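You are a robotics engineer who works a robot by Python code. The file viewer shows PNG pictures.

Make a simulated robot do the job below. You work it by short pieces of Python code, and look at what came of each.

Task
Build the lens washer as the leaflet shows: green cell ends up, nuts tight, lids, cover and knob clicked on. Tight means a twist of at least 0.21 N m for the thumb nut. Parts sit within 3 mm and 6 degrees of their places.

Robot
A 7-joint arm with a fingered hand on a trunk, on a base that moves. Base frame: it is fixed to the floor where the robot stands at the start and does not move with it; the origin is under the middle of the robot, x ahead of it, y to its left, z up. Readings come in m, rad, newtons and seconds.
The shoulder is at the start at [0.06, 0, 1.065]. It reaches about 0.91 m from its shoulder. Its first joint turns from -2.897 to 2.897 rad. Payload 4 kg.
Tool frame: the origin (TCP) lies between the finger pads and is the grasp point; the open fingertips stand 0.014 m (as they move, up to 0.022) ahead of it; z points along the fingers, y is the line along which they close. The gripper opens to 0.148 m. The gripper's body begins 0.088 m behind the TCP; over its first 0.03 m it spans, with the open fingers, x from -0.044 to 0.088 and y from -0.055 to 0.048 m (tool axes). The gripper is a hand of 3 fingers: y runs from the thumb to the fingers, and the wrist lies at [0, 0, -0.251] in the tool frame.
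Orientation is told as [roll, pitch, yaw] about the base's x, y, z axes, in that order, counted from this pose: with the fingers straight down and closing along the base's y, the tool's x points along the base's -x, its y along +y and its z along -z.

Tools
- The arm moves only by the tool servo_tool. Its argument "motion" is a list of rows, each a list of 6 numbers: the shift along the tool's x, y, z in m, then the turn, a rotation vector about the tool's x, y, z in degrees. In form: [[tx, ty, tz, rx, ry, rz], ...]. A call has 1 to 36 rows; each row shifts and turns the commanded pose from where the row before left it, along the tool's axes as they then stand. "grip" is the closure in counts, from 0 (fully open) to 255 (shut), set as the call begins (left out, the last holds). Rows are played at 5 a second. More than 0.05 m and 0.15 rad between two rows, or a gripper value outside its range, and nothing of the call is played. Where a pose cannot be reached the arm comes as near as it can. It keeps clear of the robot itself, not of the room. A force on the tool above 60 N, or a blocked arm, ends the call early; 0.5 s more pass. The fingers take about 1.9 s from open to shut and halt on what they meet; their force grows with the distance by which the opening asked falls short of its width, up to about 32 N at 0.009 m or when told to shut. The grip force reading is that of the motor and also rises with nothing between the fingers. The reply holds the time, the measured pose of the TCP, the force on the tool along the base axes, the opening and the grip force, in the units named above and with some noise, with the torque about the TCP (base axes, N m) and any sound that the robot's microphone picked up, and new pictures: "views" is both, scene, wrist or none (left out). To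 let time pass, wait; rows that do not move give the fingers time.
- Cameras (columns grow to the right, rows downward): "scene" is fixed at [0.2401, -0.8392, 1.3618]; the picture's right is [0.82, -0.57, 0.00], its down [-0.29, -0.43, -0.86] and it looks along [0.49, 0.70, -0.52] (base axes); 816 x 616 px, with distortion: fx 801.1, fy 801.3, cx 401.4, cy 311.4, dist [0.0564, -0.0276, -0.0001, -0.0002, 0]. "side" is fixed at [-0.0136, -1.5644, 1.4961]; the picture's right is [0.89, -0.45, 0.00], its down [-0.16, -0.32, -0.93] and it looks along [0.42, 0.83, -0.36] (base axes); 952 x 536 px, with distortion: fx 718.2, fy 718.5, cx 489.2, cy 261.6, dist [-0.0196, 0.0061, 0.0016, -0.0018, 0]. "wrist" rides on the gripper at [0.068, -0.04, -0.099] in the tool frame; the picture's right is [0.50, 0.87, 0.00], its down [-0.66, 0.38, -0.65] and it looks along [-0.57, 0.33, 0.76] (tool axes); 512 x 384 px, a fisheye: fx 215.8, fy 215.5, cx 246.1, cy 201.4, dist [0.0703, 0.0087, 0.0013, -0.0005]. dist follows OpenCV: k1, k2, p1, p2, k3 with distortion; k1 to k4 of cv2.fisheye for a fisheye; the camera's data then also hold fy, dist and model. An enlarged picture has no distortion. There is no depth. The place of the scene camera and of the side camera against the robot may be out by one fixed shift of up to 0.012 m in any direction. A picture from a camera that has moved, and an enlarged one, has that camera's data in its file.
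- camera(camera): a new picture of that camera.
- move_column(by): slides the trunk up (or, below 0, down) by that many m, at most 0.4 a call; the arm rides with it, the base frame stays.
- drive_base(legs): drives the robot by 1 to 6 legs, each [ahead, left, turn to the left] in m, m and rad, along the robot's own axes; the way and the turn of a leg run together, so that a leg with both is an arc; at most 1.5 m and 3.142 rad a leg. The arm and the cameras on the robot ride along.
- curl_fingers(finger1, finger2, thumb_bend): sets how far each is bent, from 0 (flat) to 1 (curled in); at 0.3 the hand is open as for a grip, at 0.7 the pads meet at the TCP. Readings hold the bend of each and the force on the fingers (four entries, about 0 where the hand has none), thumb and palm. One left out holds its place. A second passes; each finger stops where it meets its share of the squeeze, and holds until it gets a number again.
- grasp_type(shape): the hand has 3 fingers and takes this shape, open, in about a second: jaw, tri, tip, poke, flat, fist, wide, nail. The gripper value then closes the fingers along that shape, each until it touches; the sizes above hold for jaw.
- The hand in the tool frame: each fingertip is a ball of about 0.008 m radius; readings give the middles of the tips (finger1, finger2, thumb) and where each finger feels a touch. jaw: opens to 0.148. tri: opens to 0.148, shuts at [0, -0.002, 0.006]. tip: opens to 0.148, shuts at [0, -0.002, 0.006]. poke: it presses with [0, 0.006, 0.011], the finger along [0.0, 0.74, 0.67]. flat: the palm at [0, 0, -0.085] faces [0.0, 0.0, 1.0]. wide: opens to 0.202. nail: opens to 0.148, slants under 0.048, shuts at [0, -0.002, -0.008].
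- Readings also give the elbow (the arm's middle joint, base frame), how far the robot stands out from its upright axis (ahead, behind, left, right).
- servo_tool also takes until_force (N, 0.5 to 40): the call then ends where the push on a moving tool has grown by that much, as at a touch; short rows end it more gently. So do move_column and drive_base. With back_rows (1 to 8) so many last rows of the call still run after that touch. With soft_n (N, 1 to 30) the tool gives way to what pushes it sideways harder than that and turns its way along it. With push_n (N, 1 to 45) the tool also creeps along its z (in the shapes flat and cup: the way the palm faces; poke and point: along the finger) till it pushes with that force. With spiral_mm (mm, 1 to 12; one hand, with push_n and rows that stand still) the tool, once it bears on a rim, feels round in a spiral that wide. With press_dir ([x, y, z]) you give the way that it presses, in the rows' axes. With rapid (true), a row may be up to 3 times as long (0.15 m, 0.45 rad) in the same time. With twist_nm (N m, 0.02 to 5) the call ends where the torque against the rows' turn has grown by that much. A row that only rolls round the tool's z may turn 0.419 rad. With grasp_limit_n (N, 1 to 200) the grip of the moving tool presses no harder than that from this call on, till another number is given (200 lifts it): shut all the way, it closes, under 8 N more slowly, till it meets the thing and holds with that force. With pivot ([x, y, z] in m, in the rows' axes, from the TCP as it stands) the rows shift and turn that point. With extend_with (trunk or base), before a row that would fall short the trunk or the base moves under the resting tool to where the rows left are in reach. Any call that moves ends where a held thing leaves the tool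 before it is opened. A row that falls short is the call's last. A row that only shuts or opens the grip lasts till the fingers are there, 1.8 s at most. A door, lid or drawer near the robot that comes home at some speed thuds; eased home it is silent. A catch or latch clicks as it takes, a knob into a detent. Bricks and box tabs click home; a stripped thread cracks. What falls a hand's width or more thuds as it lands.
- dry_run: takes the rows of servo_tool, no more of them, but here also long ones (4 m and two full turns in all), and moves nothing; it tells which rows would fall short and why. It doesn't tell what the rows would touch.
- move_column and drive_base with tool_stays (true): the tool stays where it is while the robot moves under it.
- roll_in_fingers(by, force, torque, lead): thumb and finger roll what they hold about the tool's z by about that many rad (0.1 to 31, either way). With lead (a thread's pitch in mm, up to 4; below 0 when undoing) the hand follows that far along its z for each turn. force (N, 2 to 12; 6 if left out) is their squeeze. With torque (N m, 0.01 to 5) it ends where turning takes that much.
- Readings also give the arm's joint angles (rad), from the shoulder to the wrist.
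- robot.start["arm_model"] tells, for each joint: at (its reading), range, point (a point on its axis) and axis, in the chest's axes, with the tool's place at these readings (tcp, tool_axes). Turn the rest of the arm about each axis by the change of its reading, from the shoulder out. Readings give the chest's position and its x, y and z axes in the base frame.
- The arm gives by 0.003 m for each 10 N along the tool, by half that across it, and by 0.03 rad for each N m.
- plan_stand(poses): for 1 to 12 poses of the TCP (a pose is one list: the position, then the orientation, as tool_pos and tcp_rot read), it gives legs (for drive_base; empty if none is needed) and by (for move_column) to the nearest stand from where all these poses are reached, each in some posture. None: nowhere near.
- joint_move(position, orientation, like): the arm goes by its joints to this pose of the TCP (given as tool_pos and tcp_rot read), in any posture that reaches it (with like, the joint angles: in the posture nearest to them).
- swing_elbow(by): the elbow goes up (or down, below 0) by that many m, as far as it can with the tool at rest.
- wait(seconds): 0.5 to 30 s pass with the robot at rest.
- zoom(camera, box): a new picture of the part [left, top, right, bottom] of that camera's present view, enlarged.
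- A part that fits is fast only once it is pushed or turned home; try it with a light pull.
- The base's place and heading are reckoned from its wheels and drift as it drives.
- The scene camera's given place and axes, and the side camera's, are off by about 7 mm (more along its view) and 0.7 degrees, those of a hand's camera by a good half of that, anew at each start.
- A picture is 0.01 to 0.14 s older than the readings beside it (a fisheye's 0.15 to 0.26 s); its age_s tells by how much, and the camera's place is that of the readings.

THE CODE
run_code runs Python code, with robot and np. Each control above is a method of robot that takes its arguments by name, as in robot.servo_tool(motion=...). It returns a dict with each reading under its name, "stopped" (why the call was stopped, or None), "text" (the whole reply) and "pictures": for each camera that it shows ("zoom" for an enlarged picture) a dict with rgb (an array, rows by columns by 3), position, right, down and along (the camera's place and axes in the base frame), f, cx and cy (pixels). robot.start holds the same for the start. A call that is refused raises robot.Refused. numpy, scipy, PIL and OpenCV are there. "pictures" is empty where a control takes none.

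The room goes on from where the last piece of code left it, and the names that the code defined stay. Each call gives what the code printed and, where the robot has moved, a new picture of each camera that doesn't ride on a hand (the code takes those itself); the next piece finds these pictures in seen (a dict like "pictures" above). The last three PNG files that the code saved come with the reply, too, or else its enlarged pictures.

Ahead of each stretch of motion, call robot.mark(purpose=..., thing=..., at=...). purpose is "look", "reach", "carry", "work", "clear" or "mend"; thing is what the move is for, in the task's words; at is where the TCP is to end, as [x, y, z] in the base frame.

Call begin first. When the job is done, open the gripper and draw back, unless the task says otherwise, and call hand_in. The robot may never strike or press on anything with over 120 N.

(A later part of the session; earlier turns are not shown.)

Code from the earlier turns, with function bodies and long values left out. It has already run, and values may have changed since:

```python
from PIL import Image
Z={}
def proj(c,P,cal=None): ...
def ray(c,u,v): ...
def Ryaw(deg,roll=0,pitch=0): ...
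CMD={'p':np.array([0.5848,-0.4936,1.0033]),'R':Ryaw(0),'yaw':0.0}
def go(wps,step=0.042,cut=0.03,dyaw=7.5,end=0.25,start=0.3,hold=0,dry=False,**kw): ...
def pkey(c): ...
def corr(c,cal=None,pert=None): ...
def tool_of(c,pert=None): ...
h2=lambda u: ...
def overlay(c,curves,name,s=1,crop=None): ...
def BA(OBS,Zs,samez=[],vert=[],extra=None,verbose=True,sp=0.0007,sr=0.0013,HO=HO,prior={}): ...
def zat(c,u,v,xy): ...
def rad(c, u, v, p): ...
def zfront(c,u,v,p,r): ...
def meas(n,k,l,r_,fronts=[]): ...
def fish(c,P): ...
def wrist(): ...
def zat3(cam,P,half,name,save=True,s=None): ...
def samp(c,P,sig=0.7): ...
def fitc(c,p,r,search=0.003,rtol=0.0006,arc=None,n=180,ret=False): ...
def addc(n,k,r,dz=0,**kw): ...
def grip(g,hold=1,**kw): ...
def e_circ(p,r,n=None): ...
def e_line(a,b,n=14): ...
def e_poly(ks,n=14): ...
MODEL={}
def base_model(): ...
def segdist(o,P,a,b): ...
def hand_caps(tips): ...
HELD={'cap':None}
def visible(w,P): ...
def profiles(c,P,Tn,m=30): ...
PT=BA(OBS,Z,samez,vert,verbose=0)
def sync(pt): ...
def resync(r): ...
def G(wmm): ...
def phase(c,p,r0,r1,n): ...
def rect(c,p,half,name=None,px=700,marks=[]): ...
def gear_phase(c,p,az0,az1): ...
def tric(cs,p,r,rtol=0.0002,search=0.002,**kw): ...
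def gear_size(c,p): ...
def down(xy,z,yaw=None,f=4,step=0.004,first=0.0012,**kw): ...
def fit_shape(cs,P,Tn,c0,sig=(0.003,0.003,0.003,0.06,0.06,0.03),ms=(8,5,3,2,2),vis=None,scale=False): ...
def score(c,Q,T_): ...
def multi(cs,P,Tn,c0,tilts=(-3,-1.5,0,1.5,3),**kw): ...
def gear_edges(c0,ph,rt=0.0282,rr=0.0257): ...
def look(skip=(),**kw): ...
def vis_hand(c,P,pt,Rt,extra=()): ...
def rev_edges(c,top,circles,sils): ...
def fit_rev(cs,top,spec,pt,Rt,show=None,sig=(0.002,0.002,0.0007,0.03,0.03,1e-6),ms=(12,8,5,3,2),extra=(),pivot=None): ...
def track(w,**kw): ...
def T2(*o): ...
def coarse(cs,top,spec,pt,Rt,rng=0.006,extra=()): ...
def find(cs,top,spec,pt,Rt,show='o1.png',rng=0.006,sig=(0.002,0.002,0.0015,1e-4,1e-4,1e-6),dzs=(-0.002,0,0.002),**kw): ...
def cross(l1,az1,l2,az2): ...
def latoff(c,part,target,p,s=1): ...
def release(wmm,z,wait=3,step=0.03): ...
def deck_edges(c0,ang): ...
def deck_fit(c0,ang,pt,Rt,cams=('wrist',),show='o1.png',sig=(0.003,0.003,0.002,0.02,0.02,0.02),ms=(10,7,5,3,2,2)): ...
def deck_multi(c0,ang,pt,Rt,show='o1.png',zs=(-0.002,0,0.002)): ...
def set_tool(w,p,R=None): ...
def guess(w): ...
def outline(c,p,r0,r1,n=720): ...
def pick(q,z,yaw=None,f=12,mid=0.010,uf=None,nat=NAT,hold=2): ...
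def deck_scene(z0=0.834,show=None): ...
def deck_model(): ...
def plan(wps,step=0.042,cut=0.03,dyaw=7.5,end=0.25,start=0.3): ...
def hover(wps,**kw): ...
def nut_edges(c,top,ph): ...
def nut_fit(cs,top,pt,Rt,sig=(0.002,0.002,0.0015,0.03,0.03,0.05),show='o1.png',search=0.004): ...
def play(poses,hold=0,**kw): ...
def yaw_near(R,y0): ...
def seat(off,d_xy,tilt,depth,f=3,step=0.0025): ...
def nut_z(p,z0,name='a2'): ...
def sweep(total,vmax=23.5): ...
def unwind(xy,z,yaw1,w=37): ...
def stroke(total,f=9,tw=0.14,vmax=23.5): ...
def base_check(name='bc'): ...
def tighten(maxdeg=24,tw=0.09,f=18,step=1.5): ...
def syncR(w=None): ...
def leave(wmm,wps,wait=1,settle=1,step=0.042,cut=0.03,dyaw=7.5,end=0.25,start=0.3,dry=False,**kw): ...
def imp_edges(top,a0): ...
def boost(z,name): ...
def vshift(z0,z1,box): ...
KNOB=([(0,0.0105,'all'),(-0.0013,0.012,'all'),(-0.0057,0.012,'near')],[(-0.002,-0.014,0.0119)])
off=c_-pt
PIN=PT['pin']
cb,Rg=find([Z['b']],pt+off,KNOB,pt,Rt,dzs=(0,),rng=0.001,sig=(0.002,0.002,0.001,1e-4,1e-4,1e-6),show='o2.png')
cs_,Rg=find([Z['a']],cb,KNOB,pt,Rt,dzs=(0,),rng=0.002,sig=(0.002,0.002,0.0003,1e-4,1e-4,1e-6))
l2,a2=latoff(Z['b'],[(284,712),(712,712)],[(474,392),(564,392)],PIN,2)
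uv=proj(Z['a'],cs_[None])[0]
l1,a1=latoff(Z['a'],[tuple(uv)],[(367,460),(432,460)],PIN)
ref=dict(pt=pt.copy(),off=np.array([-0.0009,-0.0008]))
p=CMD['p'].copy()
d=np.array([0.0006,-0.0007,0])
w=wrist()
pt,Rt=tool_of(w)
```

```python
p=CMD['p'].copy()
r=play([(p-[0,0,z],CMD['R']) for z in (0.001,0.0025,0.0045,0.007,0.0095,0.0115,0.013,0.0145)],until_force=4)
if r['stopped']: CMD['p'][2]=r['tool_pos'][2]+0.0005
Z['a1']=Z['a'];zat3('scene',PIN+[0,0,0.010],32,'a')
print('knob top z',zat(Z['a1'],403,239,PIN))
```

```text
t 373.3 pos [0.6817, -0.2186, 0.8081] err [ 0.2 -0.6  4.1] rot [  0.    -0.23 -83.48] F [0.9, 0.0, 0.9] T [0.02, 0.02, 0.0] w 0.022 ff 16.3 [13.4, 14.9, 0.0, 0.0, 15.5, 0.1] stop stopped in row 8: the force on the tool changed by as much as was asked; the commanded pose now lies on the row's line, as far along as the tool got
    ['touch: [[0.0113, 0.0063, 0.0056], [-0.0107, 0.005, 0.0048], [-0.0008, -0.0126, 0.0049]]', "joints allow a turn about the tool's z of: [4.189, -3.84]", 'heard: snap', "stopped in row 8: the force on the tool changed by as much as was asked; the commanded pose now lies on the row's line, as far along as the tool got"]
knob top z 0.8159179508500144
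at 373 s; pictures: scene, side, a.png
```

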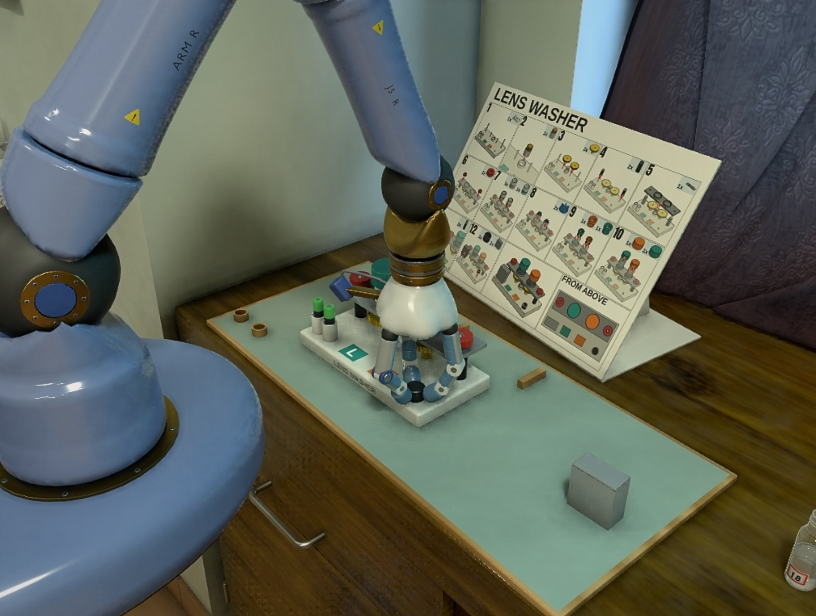

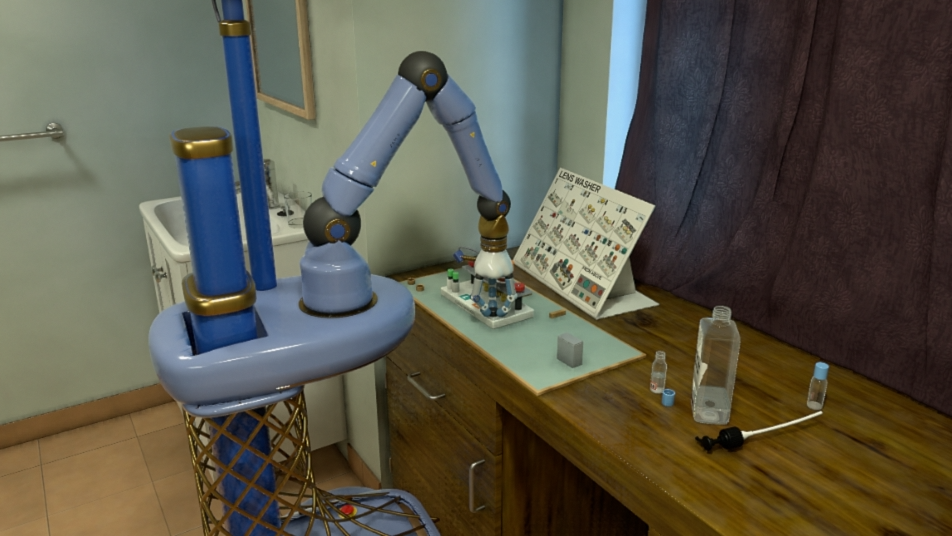

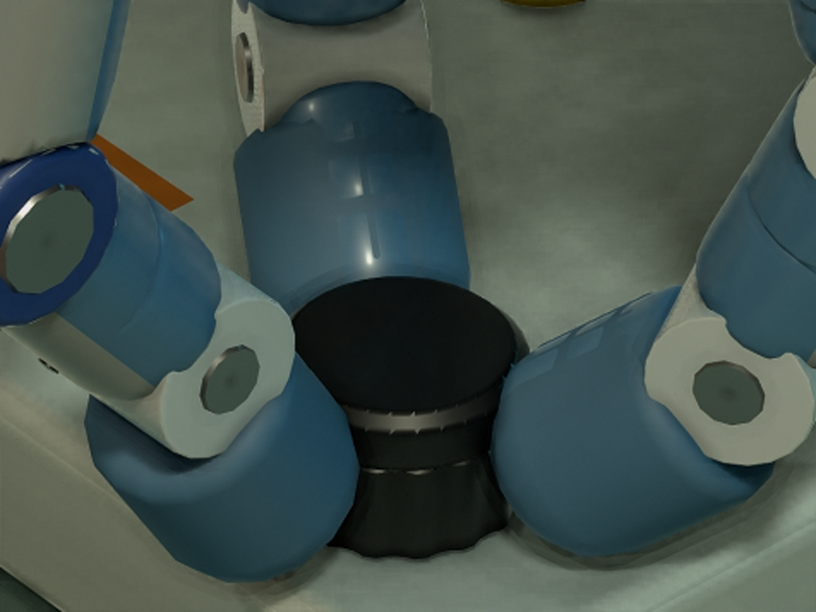

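```python
print('knob top z',zat(Z['a'],403,343,PIN))
for k in ('W60','W66'):
    im=Image.fromarray(Z[k]['rgb']).resize((1280,960),Image.BICUBIC);im.save(k+'.png')
zat3('scene',np.array([0.7406,-0.4521,0.795]),55,'cv')
```

```text
knob top z 0.8041795589263582
at 373 s; pictures: W60.png, W66.png, cv.png
```

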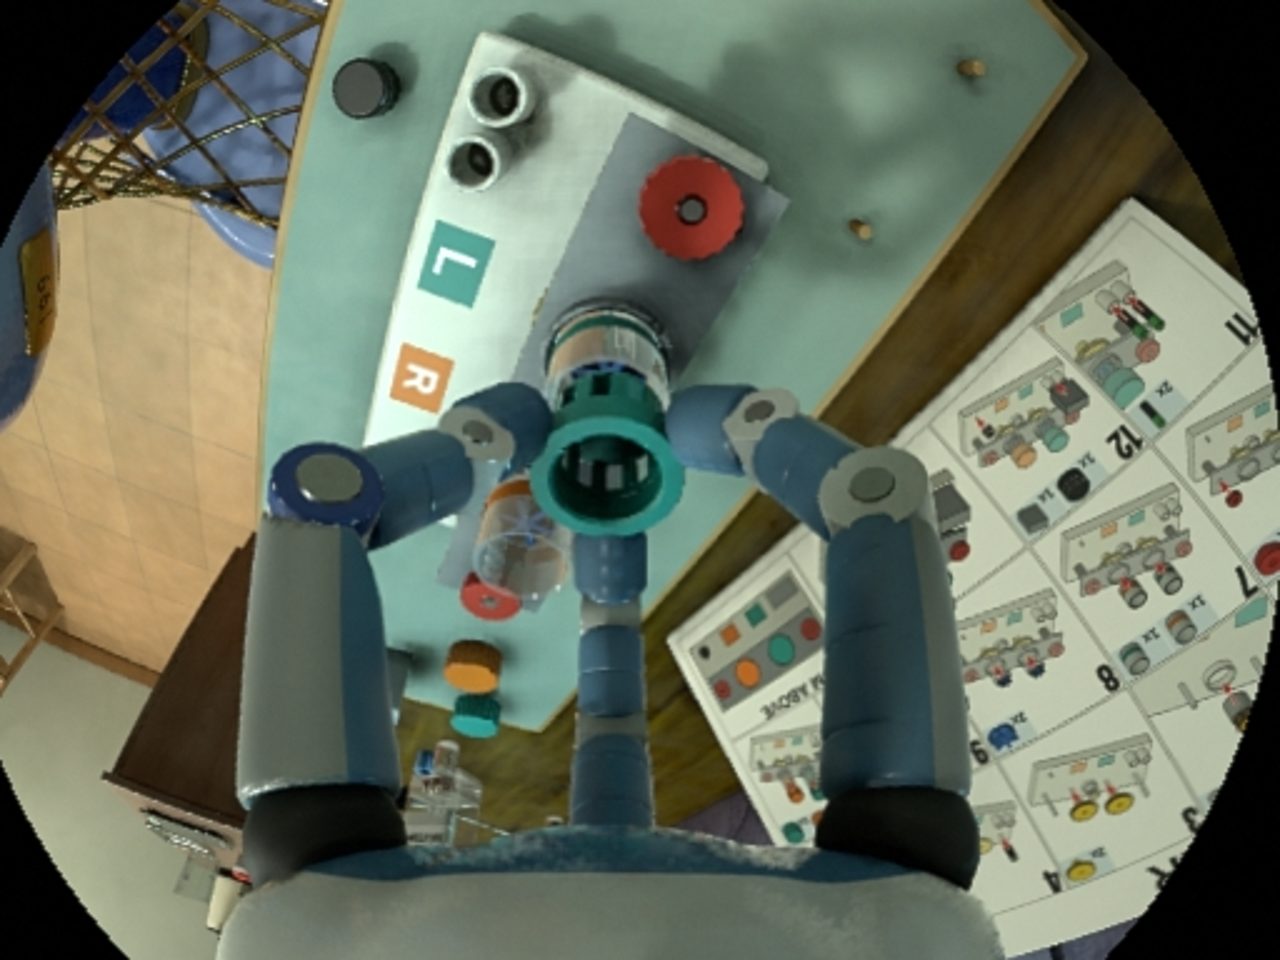

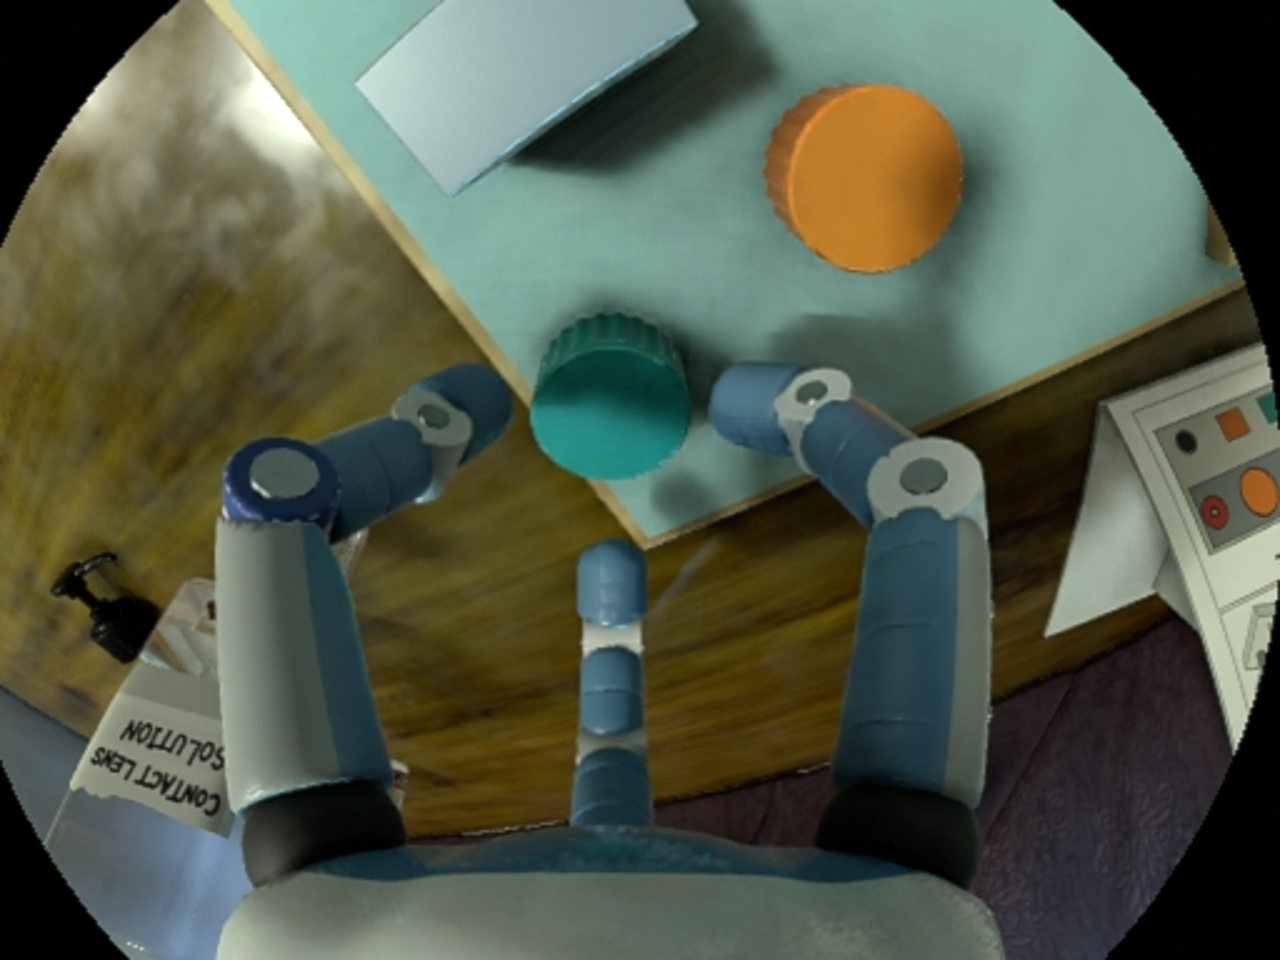

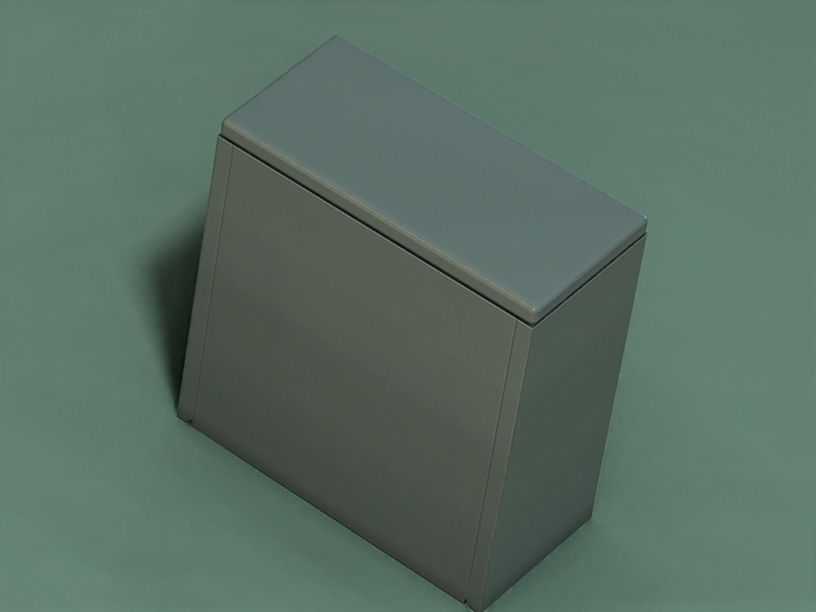

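```python
def joint(k,u,v,az,hw):
    w_=Z[k];pt_,Rt_=tool_of(w_);o,d=ray(w_,(u+.5)/2.5-.5,(v+.5)/2.5-.5);o=Rt_.T@(o-pt_);d=Rt_.T@d
    e=np.array([np.cos(np.radians(az)),np.sin(np.radians(az)),0]);n=np.array([-e[1],e[0],0]);n*=np.sign(n@o)
    P=o+d*(hw-o@n)/(d@n);return np.round([P@e*1000,-P[2]*1000],1)
for k,pp in (('W60',[(760,411),(872,484),(478,433),(328,478)]),('W66',[(812,391),(922,476),(432,417),(284,472)])):
    print(k,'f2 DIP',joint(k,*pp[0],30,0.0085),'PIP',joint(k,*pp[1],30,0.0095),' thumb DIP',joint(k,*pp[2],-90,0.0088),'PIP',joint(k,*pp[3],-90,0.011))
# cover pose from the scene picture
def box_edges(c,az,L=0.0505,Wd=0.0255,H=0.053,cam=None):
    e=np.array([np.cos(np.radians(az)),np.sin(np.radians(az)),0]);n=np.array([-e[1],e[0],0]);z=np.array([0,0,1.]);P=[];T=[]
    o,_=corr(cam);vis=lambda nn,half:(o-(c+nn*half))@nn>0
    for nn,half,tt,ln in ((e,L/2,n,Wd/2),(-e,L/2,n,Wd/2),(n,Wd/2,e,L/2),(-n,Wd/2,e,L/2)):
        for s in np.linspace(-ln+0.002,ln-0.002,int(ln*1000/1.2)):
            if vis(nn,half):
                P+= [c+nn*half+tt*s-z*0.0025,c+nn*half+tt*s-z*H];T+=[tt,tt]
            else: P.append(c+nn*(half-0.0002)+tt*s-z*0.0002);T.append(tt)
    for a in (1,-1):
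        for b in (1,-1):
            if vis(a*e,L/2)!=vis(b*n,Wd/2):
                for s in np.linspace(0.004,H-0.002,20): P.append(c+a*e*L/2+b*n*Wd/2-z*s);T.append(z)
    return np.array(P),np.array(T)
CV=np.array([0.7406,-0.4521,0.8195])
for L_,W_ in ((0.0505,0.0255),(0.050,0.026),(0.050,0.025),(0.051,0.026)):
    P,T=box_edges(CV,98.5,L_,W_,cam=Z['cv']);c_,R_,Q=fit_shape([Z['cv']],P,T,CV,sig=(0.002,0.002,0.0002,1e-4,1e-4,0.05))
P,T=box_edges(CV,98.5,cam=Z['cv']);c_,R_,Q=fit_shape([Z['cv']],P,T,CV,sig=(0.002,0.002,0.0002,1e-4,1e-4,0.05))
overlay(Z['cv'],[(Q,(255,0,0))],'cv.png');print(c_,PT['well1'],PT['well2'],np.degrees(np.arctan2(*(PT['well1']-PT['well2'])[[1,0]])))
```

```text
W60 f2 DIP [38.6  6.3] PIP [49.6 37.1]  thumb DIP [34.8 11.5] PIP [52.3 38.9]
W66 f2 DIP [48.7  7.4] PIP [55.8 39.1]  thumb DIP [43.5 12.8] PIP [57.3 40.8]
   shape: shift [-0.47  0.41  0.01] rot deg [0.   0.   0.17] scale 0.0000 inl 0.71
   shape: shift [-0.17  0.11  0.03] rot deg [-0.   -0.    0.13] scale 0.0000 inl 0.71
   shape: shift [-0.59 -0.52  0.  ] rot deg [-0.    0.    0.17] scale 0.0000 inl 0.76
   shape: shift [-0.14  0.63 -0.06] rot deg [-0.   -0.    0.09] scale -0.0000 inl 0.69
   shape: shift [-0.47  0.41  0.01] rot deg [0.   0.   0.17] scale 0.0000 inl 0.71
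[ 0.7401 -0.4517  0.8195] [ 0.658  -0.0277  0.8144] [ 0.6608 -0.0515  0.8144] 96.72564933837938
at 373 s; pictures: cv.png
```

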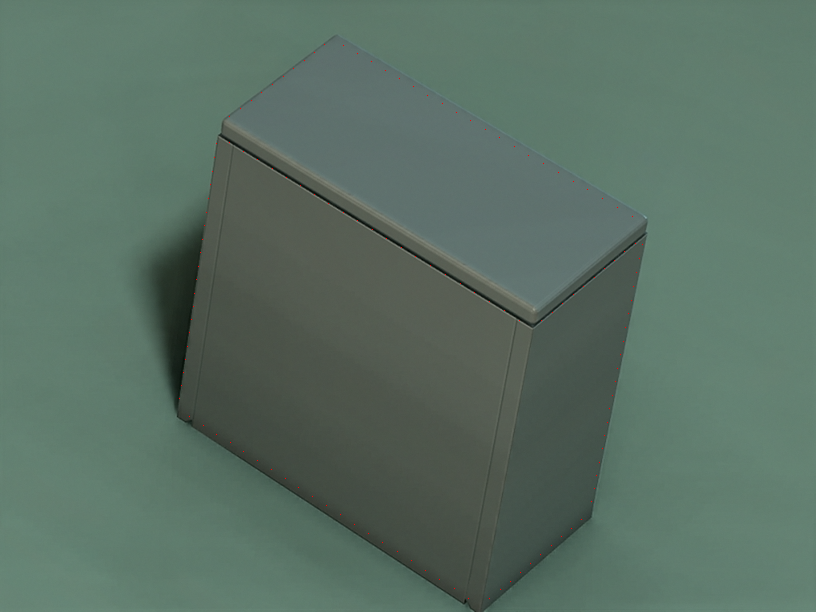

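```python
CV=c_.copy();caz=98.67
sync([0.6812,-0.2185,0.8083]);p=CMD['p'].copy();y=CMD['yaw']
robot.mark(purpose='clear',thing='knob',at=[p[0],p[1],0.85])
release(30,0.85,wait=2,step=0.022)
zat3('scene',PIN+[0,0,0.004],32,'c')
MODEL.pop('pin',None)
e=np.array([np.cos(np.radians(caz)),np.sin(np.radians(caz)),0]);t=CV-0.0091*e;yc=caz-210
robot.mark(purpose='reach',thing='cover',at=[t[0],t[1],0.821])
hover([[p[0],p[1]-0.02,0.878,y-2],[t[0],t[1],0.882,yc],[t[0],t[1],0.85,yc]],cut=0.022,grip=G(43),start=0.4)
w=wrist();guess(w);pt,Rt=tool_of(w)
zat3('wrist',CV-[0,0,0.015],75,'b');zat3('scene',CV-[0,0,0.01],65,'a')
P,T=box_edges(CV,caz,cam=Z['b']);ok=vis_hand(Z['b'],P,pt,Rt,());c2,R2,Q=fit_shape([Z['b']],P[ok],T[ok],CV,sig=(0.003,0.003,0.002,1e-4,1e-4,0.05),ms=(14,8,5,3,2,2))
overlay(Z['b'],[(Q,(255,0,0))],'b.png',2);print(c2,(c2-pt)*1000,(c2-pt)@e*1000)
```

```text
t 375.5 pos [0.682, -0.2172, 0.8487] err [ 0.8  1.3 -1.3] rot [  0.11  -0.23 -83.59] F [0.3, -0.4, 0.2] T [0.03, 0.01, -0.03] w 0.0299 ff 0.0 [0.1, 0.0, 0.1, 0.0, 0.1, 0.1] stop None
    ["joints allow a turn about the tool's z of: [4.189, -3.84]"]
t 378.3 pos [0.7432, -0.4615, 0.8491] err [ 1.7 -0.8 -0.9] rot [  -0.06   -0.23 -111.38] F [1.4, -0.3, -0.2] T [-0.03, 0.0, -0.01] w 0.0414 ff 0.1 [0.0, 0.1, 0.1, 0.1, 0.1, 0.1] stop None
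    ["joints allow a turn about the tool's z of: [3.84, -3.665]"]
W91 cam-tool minus cmd [ 0.4 -0.4 -1.4] [-2.5  1.2  0.9]
   shape: shift [0.01 0.87 6.79] rot deg [0.   0.   0.15] scale 0.0000 inl 0.96
[ 0.7401 -0.4508  0.8263] [ -2.399   10.4889 -23.7329] 10.730714405101155
at 378 s; pictures: scene, side, c.png, a.png, b.png
```

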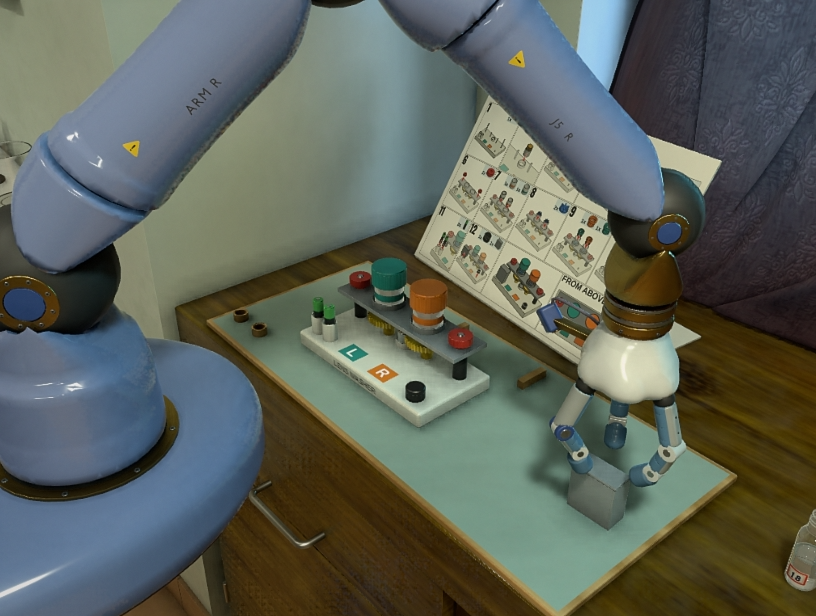

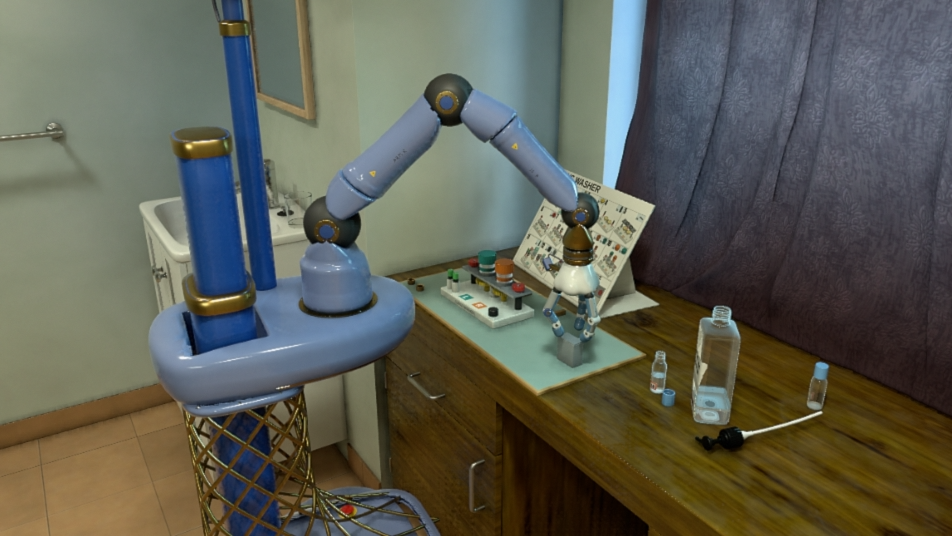

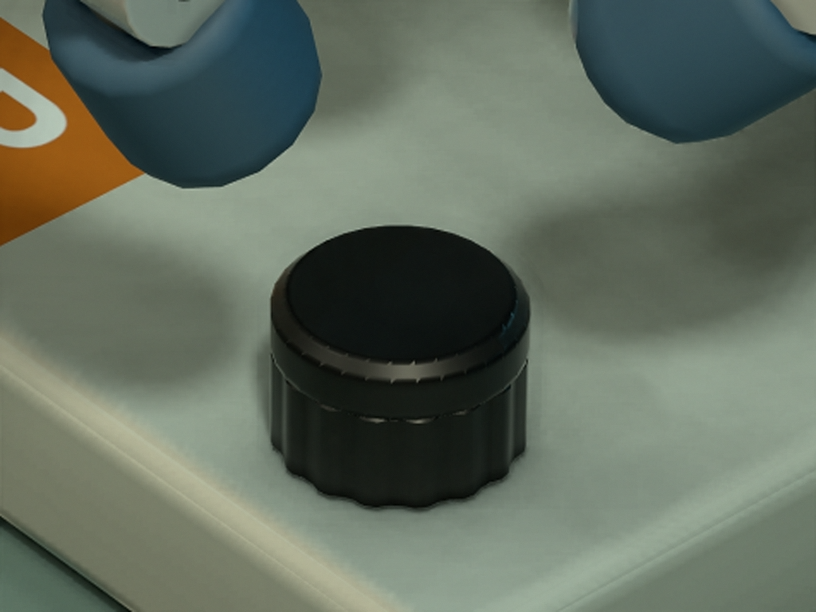

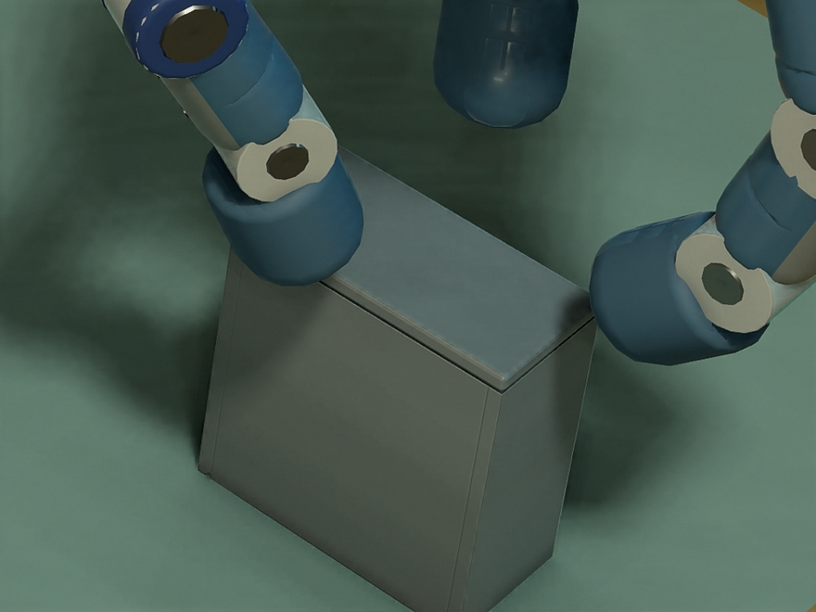

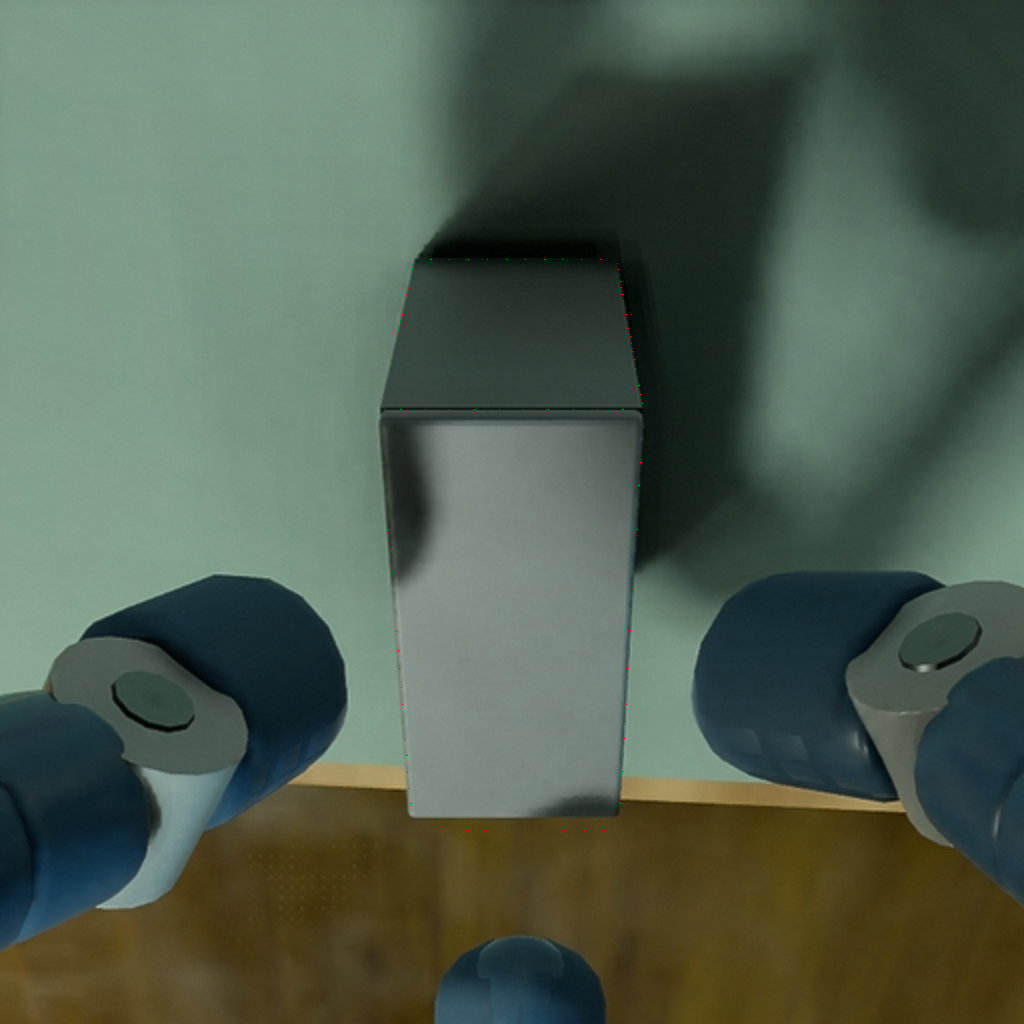

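```python
from scipy.optimize import least_squares
def corners(x):
    c=np.r_[x[0],x[1],0];az=np.radians(x[2]);e=np.array([np.cos(az),np.sin(az),0]);n=np.array([-e[1],e[0],0])
    return lambda a,b,z:c+a*e*x[3]/2+b*n*x[4]/2+[0,0,z]
def res(x):
    f=corners(x);zs=x[5];out=[]
    # scene (cv): n points to -x (front)
    for (a,b,z),uv in (((1,1,zs),(219,136)),((-1,1,zs),(533,326)),((-1,-1,zs),(647,233)),((1,1,0.7665),(177,417)),((-1,-1,0.7665),(592,517))):
        out+=list((proj(Z['cv'],f(a,b,z)[None])[0]-uv)/1.5)
    dw=x[6:9]
    for (a,b,z),uv in (((1,1,zs),(381,409)),((1,-1,zs),(642,407)),((-1,1,zs+0.0022),(408,817)),((-1,-1,zs+0.0022),(621,815)),((1,1,0.7665),(416,260)),((1,-1,0.7665),(618,260))):
        out+=list((proj(Z['b'],(f(a,b,z)+dw)[None])[0]-[h2(uv[0]),h2(uv[1])])/0.7)
    return out+list(dw/0.002)
s=least_squares(res,[0.7401,-0.4517,98.67,0.0505,0.026,0.817,0,0,0],x_scale=[1e-3,1e-3,1,1e-3,1e-3,1e-3,1e-3,1e-3,1e-3]);print(np.round(s.x,5),np.round(s.fun,1))
cw_=np.r_[s.x[:2],s.x[5]+0.0025]+s.x[6:9];print((cw_-pt)*1000,(cw_-pt)@e*1000,(cw_-pt)@[-e[1],e[0],0]*1000)
```

```text
[ 0.7394 -0.4527 98.6957  0.0502  0.0264  0.8184  0.001   0.0002  0.0005] [-0.3 -0.3 -0.3  1.1  0.4 -0.5  0.4  0.1 -0.2 -0.5 -0.1 -0.4  0.7  1.1  1.1 -0.8 -0.4  0.7 -0.6 -0.4 -1.  -0.4  0.5  0.1  0.2]
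[ -2.1817   8.8649 -28.6751] 9.092494854103531 0.8204887957829163
at 378 s; pictures: none, as the robot has not moved
```

```python
CL,CW,CH=0.0502,0.0264,0.0543;n=np.array([-e[1],e[0],0])
CV=cw_.copy();sync(CV-(cw_-pt));p=CMD['p'].copy();y=CMD['yaw'];d=0.0007*e+0.0006*n
r=go([[p[0]+d[0],p[1]+d[1],p[2]-0.007,y],[p[0]+d[0],p[1]+d[1],CV[2]+0.0018,y]],step=0.010,cut=0.004,end=0.15,start=0.4)
def cover_fit(c0,az,pt,Rt,cs=None,sig=(0.003,0.003,0.0015,1e-4,1e-4,0.05),show='b.png'):
    P,T=box_edges(c0,az,CL,CW,CH,cam=Z['b']);ok=vis_hand(Z['b'],P,pt,Rt,());c2,R2,Q=fit_shape([Z['b']],P[ok],T[ok],c0,sig=sig,ms=(12,8,5,3,2,2))
    if show: overlay(Z['b'],[(Q,(255,0,0))],show,2)
    return c2,R2
w=wrist();guess(w);pt,Rt=tool_of(w);zat3('wrist',CV-[0,0,0.012],90,'b',save=False)
c2,R2=cover_fit(CV,caz,pt,Rt);print((c2-pt)@e*1000,(c2-pt)@n*1000,(c2-pt)[2]*1000)
```

```text
t 379.7 pos [0.7415, -0.4588, 0.8216] err [-0.3  1.9 -1.6] rot [  -0.06   -0.23 -111.38] F [0.8, 0.5, -0.2] T [-0.01, 0.01, -0.02] w 0.0414 ff 0.3 [0.0, 0.0, 0.1, 0.0, 0.0, 0.0] stop None
    ["joints allow a turn about the tool's z of: [4.014, -3.665]"]
W92 cam-tool minus cmd [-1.   2.6 -0.4] [-2.   1.3  0.6]
   shape: shift [-0.56  1.21 -0.  ] rot deg [ 0.    0.   -0.18] scale 0.0000 inl 0.90
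7.325127808902348 0.27629175833835773 -2.006495796393226
at 380 s; pictures: scene, side, b.png
```

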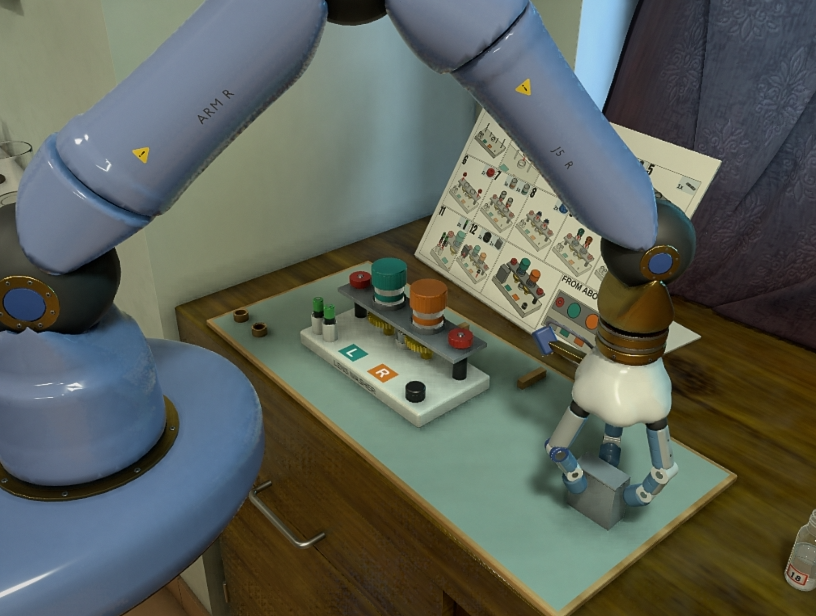

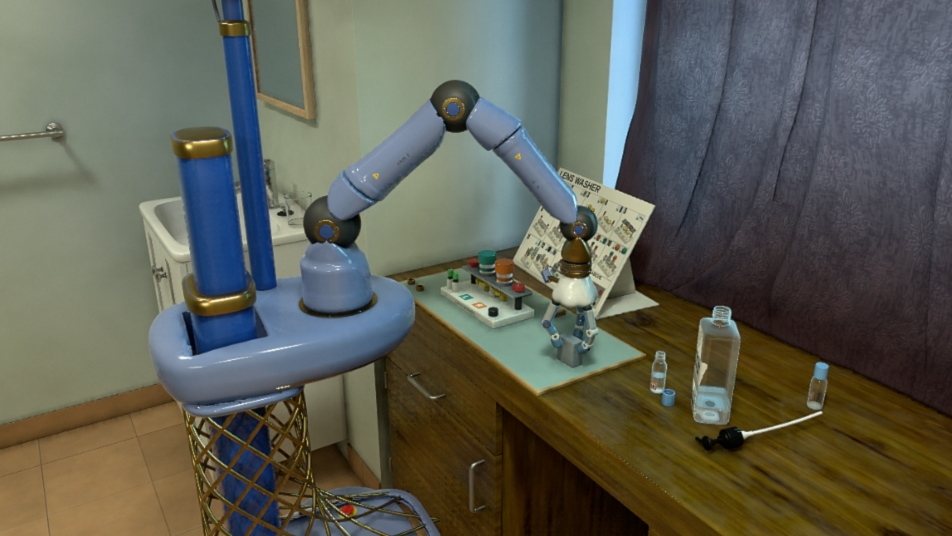

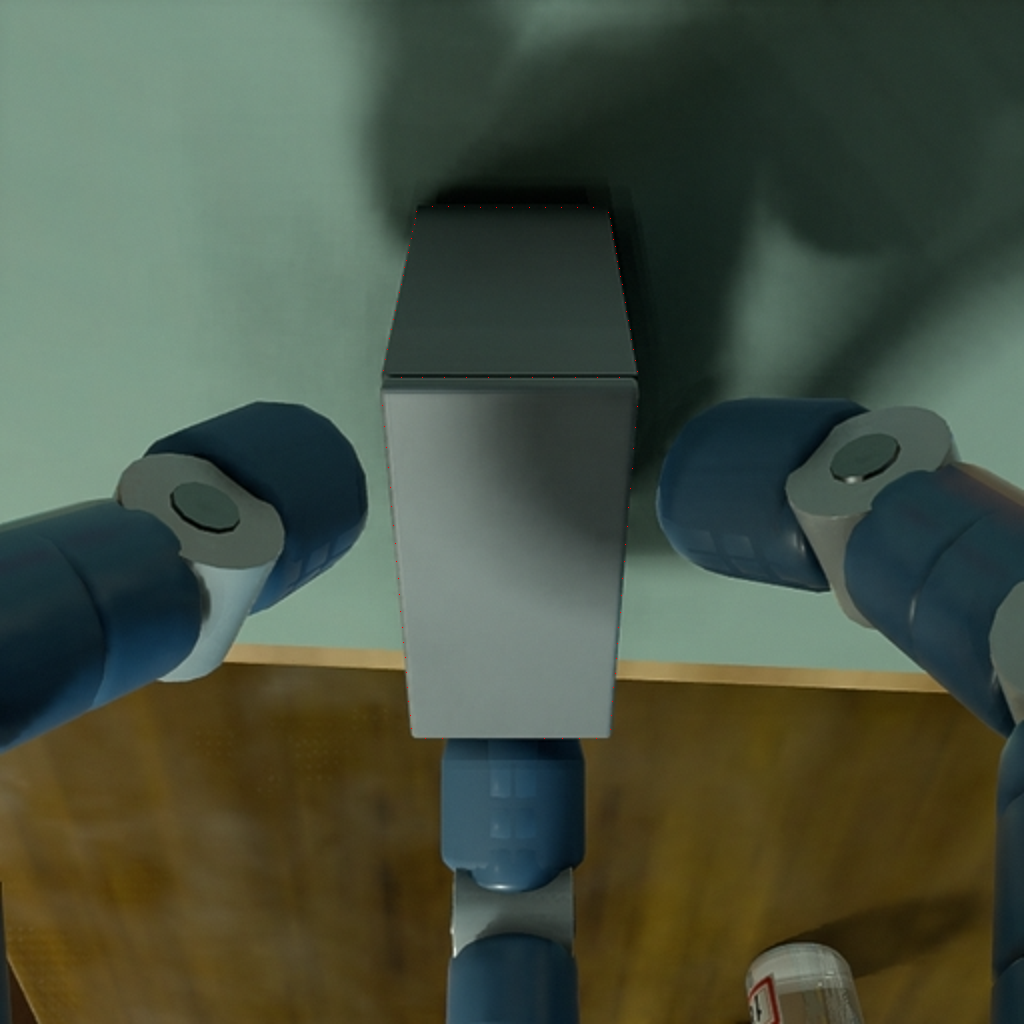

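```python
r=grip(255,hold=2,grasp_limit_n=15)
w=wrist();guess(w);pt,Rt=tool_of(w);zat3('wrist',CV-[0,0,0.012],90,'b',save=False);zat3('scene',CV-[0,0,0.02],65,'a')
c3,R3=cover_fit(c2,caz,pt,Rt,sig=(0.003,0.003,0.0015,0.03,0.03,0.05));print((c3-pt)@e*1000,(c3-pt)@n*1000,(c3-pt)[2]*1000)
```

```text
t 381.0 pos [0.7416, -0.4589, 0.8213] err [-0.2  1.8 -1.9] rot [  -0.06   -0.23 -111.38] F [-0.6, -0.2, 0.2] T [0.01, -0.02, -0.02] w 0.0307 ff 15.2 [11.2, 12.2, 0.0, 0.1, 11.4, 0.0] stop None
    ['mean force: [-0.2, 0.0, -0.05]', 'touch: [[0.0147, 0.0061, 0.0045], [-0.0138, 0.0071, 0.0047], [0.0026, -0.0167, 0.0053]]', "joints allow a turn about the tool's z of: [4.014, -3.665]"]
   tips r [20.6 22.4 21.1] z [4.6 4.9 5.4] centre [-1.04  0.23] dia 26.8
W93 cam-tool minus cmd [-1.   2.6 -0.8] [-2.3  0.7  0.5]
   shape: shift [-0.03  1.74  2.78] rot deg [ 0.17  0.08 -0.99] scale 0.0000 inl 0.93
9.126131615314918 0.10624043147362182 1.103476270612025
at 381 s; pictures: scene, side, a.png, b.png
```

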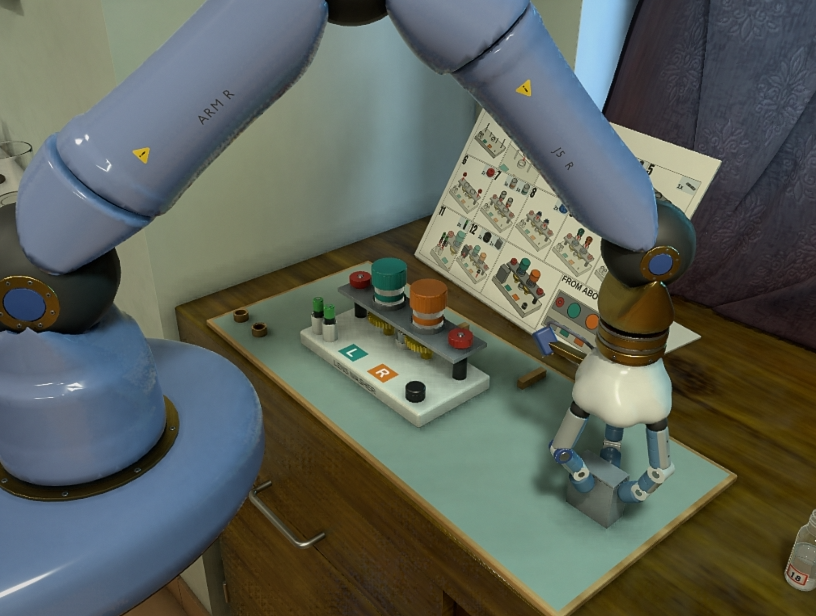

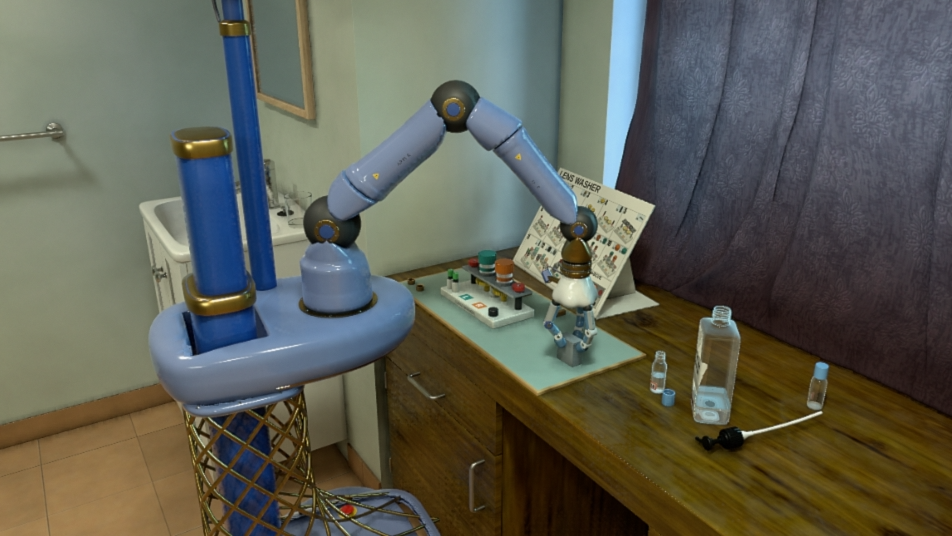

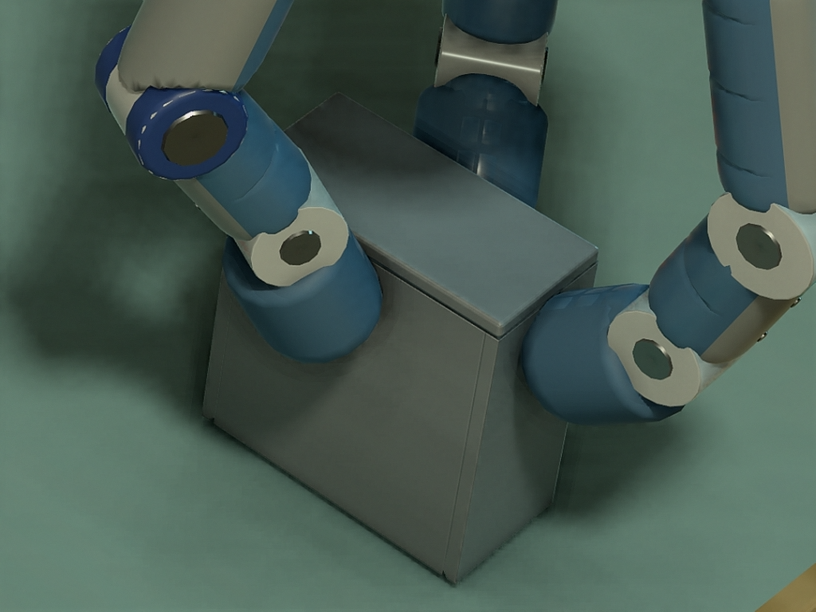

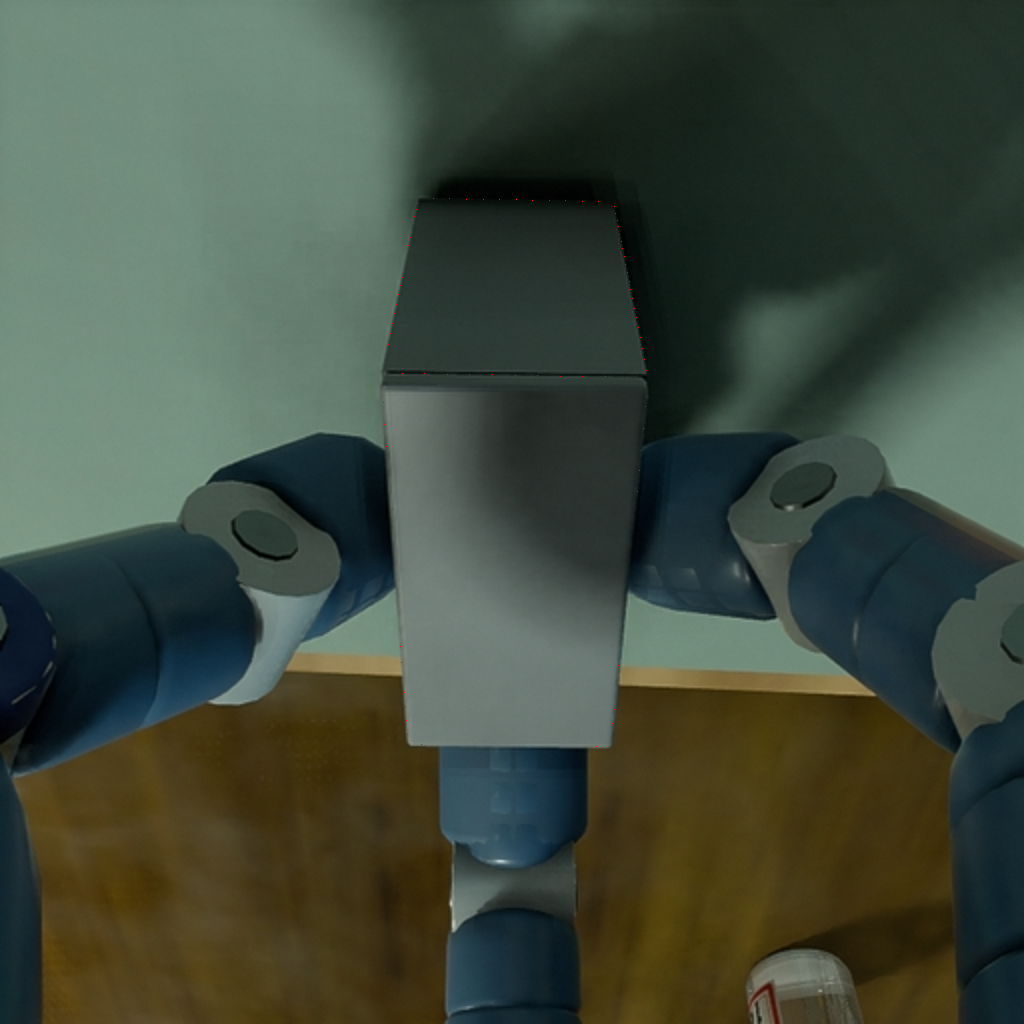

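```python
offt=CMD['R'].T@(c3-pt);az_rel=(caz-0.99)-CMD['yaw'];yt=96.72-az_rel;print(yt,offt*1000)
CT=(PT['well1']+PT['well2'])/2;off=Ryaw(yt)@offt;t=CT-off
HELD['cap']=(offt+[0,0,0.012],offt+[0,0,0.045],0.03)
sync([0.7411,-0.4592,0.8222]);p=CMD['p'].copy();y=CMD['yaw']
robot.mark(purpose='carry',thing='cover',at=[t[0],t[1],0.842])
hover([[p[0],p[1],0.87,y],[0.672,-0.26,0.912,yt],[t[0],t[1],0.914,yt],[t[0],t[1],0.897,yt]],start=0.2)
w=wrist();track(w,keys=['L','R','endL','efL','ebL']);pt,Rt=tool_of(w)
zat3('wrist',CT+[0,0.005,0.04],85,'b',save=False);zat3('scene',CT+[0,0,0.022],55,'a')
c4,R4=cover_fit(pt+off,96.72,pt,Rt,sig=(0.003,0.003,0.001,0.03,0.03,0.05));bot=c4+R4@[0,0,-CH]
e=np.array([np.cos(np.radians(96.72)),np.sin(np.radians(96.72)),0]);n=np.array([-e[1],e[0],0]);print('bottom vs target e,n,z',(bot-CT)@e*1000,(bot-CT)@n*1000,bot[2],'in hand',(c4-pt)@e*1000,(c4-pt)[2]*1000)
```

```text
-112.28999999999999 [ 7.8503 -4.6551 -1.1035]
t 384.9 pos [0.6609, -0.0485, 0.8957] err [ 0.2  0.1 -1.3] rot [  -0.29   -0.29 -112.41] F [0.5, -0.7, -0.3] T [-0.01, -0.01, -0.04] w 0.0307 ff 14.8 [11.8, 11.0, 0.1, 0.0, 12.0, 0.1] stop None
    ['touch: [[0.0158, 0.0057, 0.0047], [-0.0132, 0.0079, 0.005], [0.0027, -0.0165, 0.0054]]', "joints allow a turn about the tool's z of: [3.142, -4.887]"]
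W94 cam-tool minus cmd [-1.1  0.1 -0.1] [-0.7  5.4 -0.4]
track ['endL 16/16', 'efL 1/11', 'ebL 15/15'] 
   tool [ 0.6614 -0.0504  0.8986] minus cmd [ 0.65 -1.82  1.61] rot [ 0.3 -0.9  0.8] pert [ 1.7 -1.8  1.6 -1.5 -0.4 -0.7]
   shape: shift [-0.14  0.94 -0.27] rot deg [-1.01  0.18  1.26] scale -0.0000 inl 0.92
bottom vs target e,n,z -1.8653993795611798 -0.1238912845539995 0.845155580666376 in hand 10.072095524573871 0.8326309892617845
at 385 s; pictures: scene, side, a.png, b.png
```

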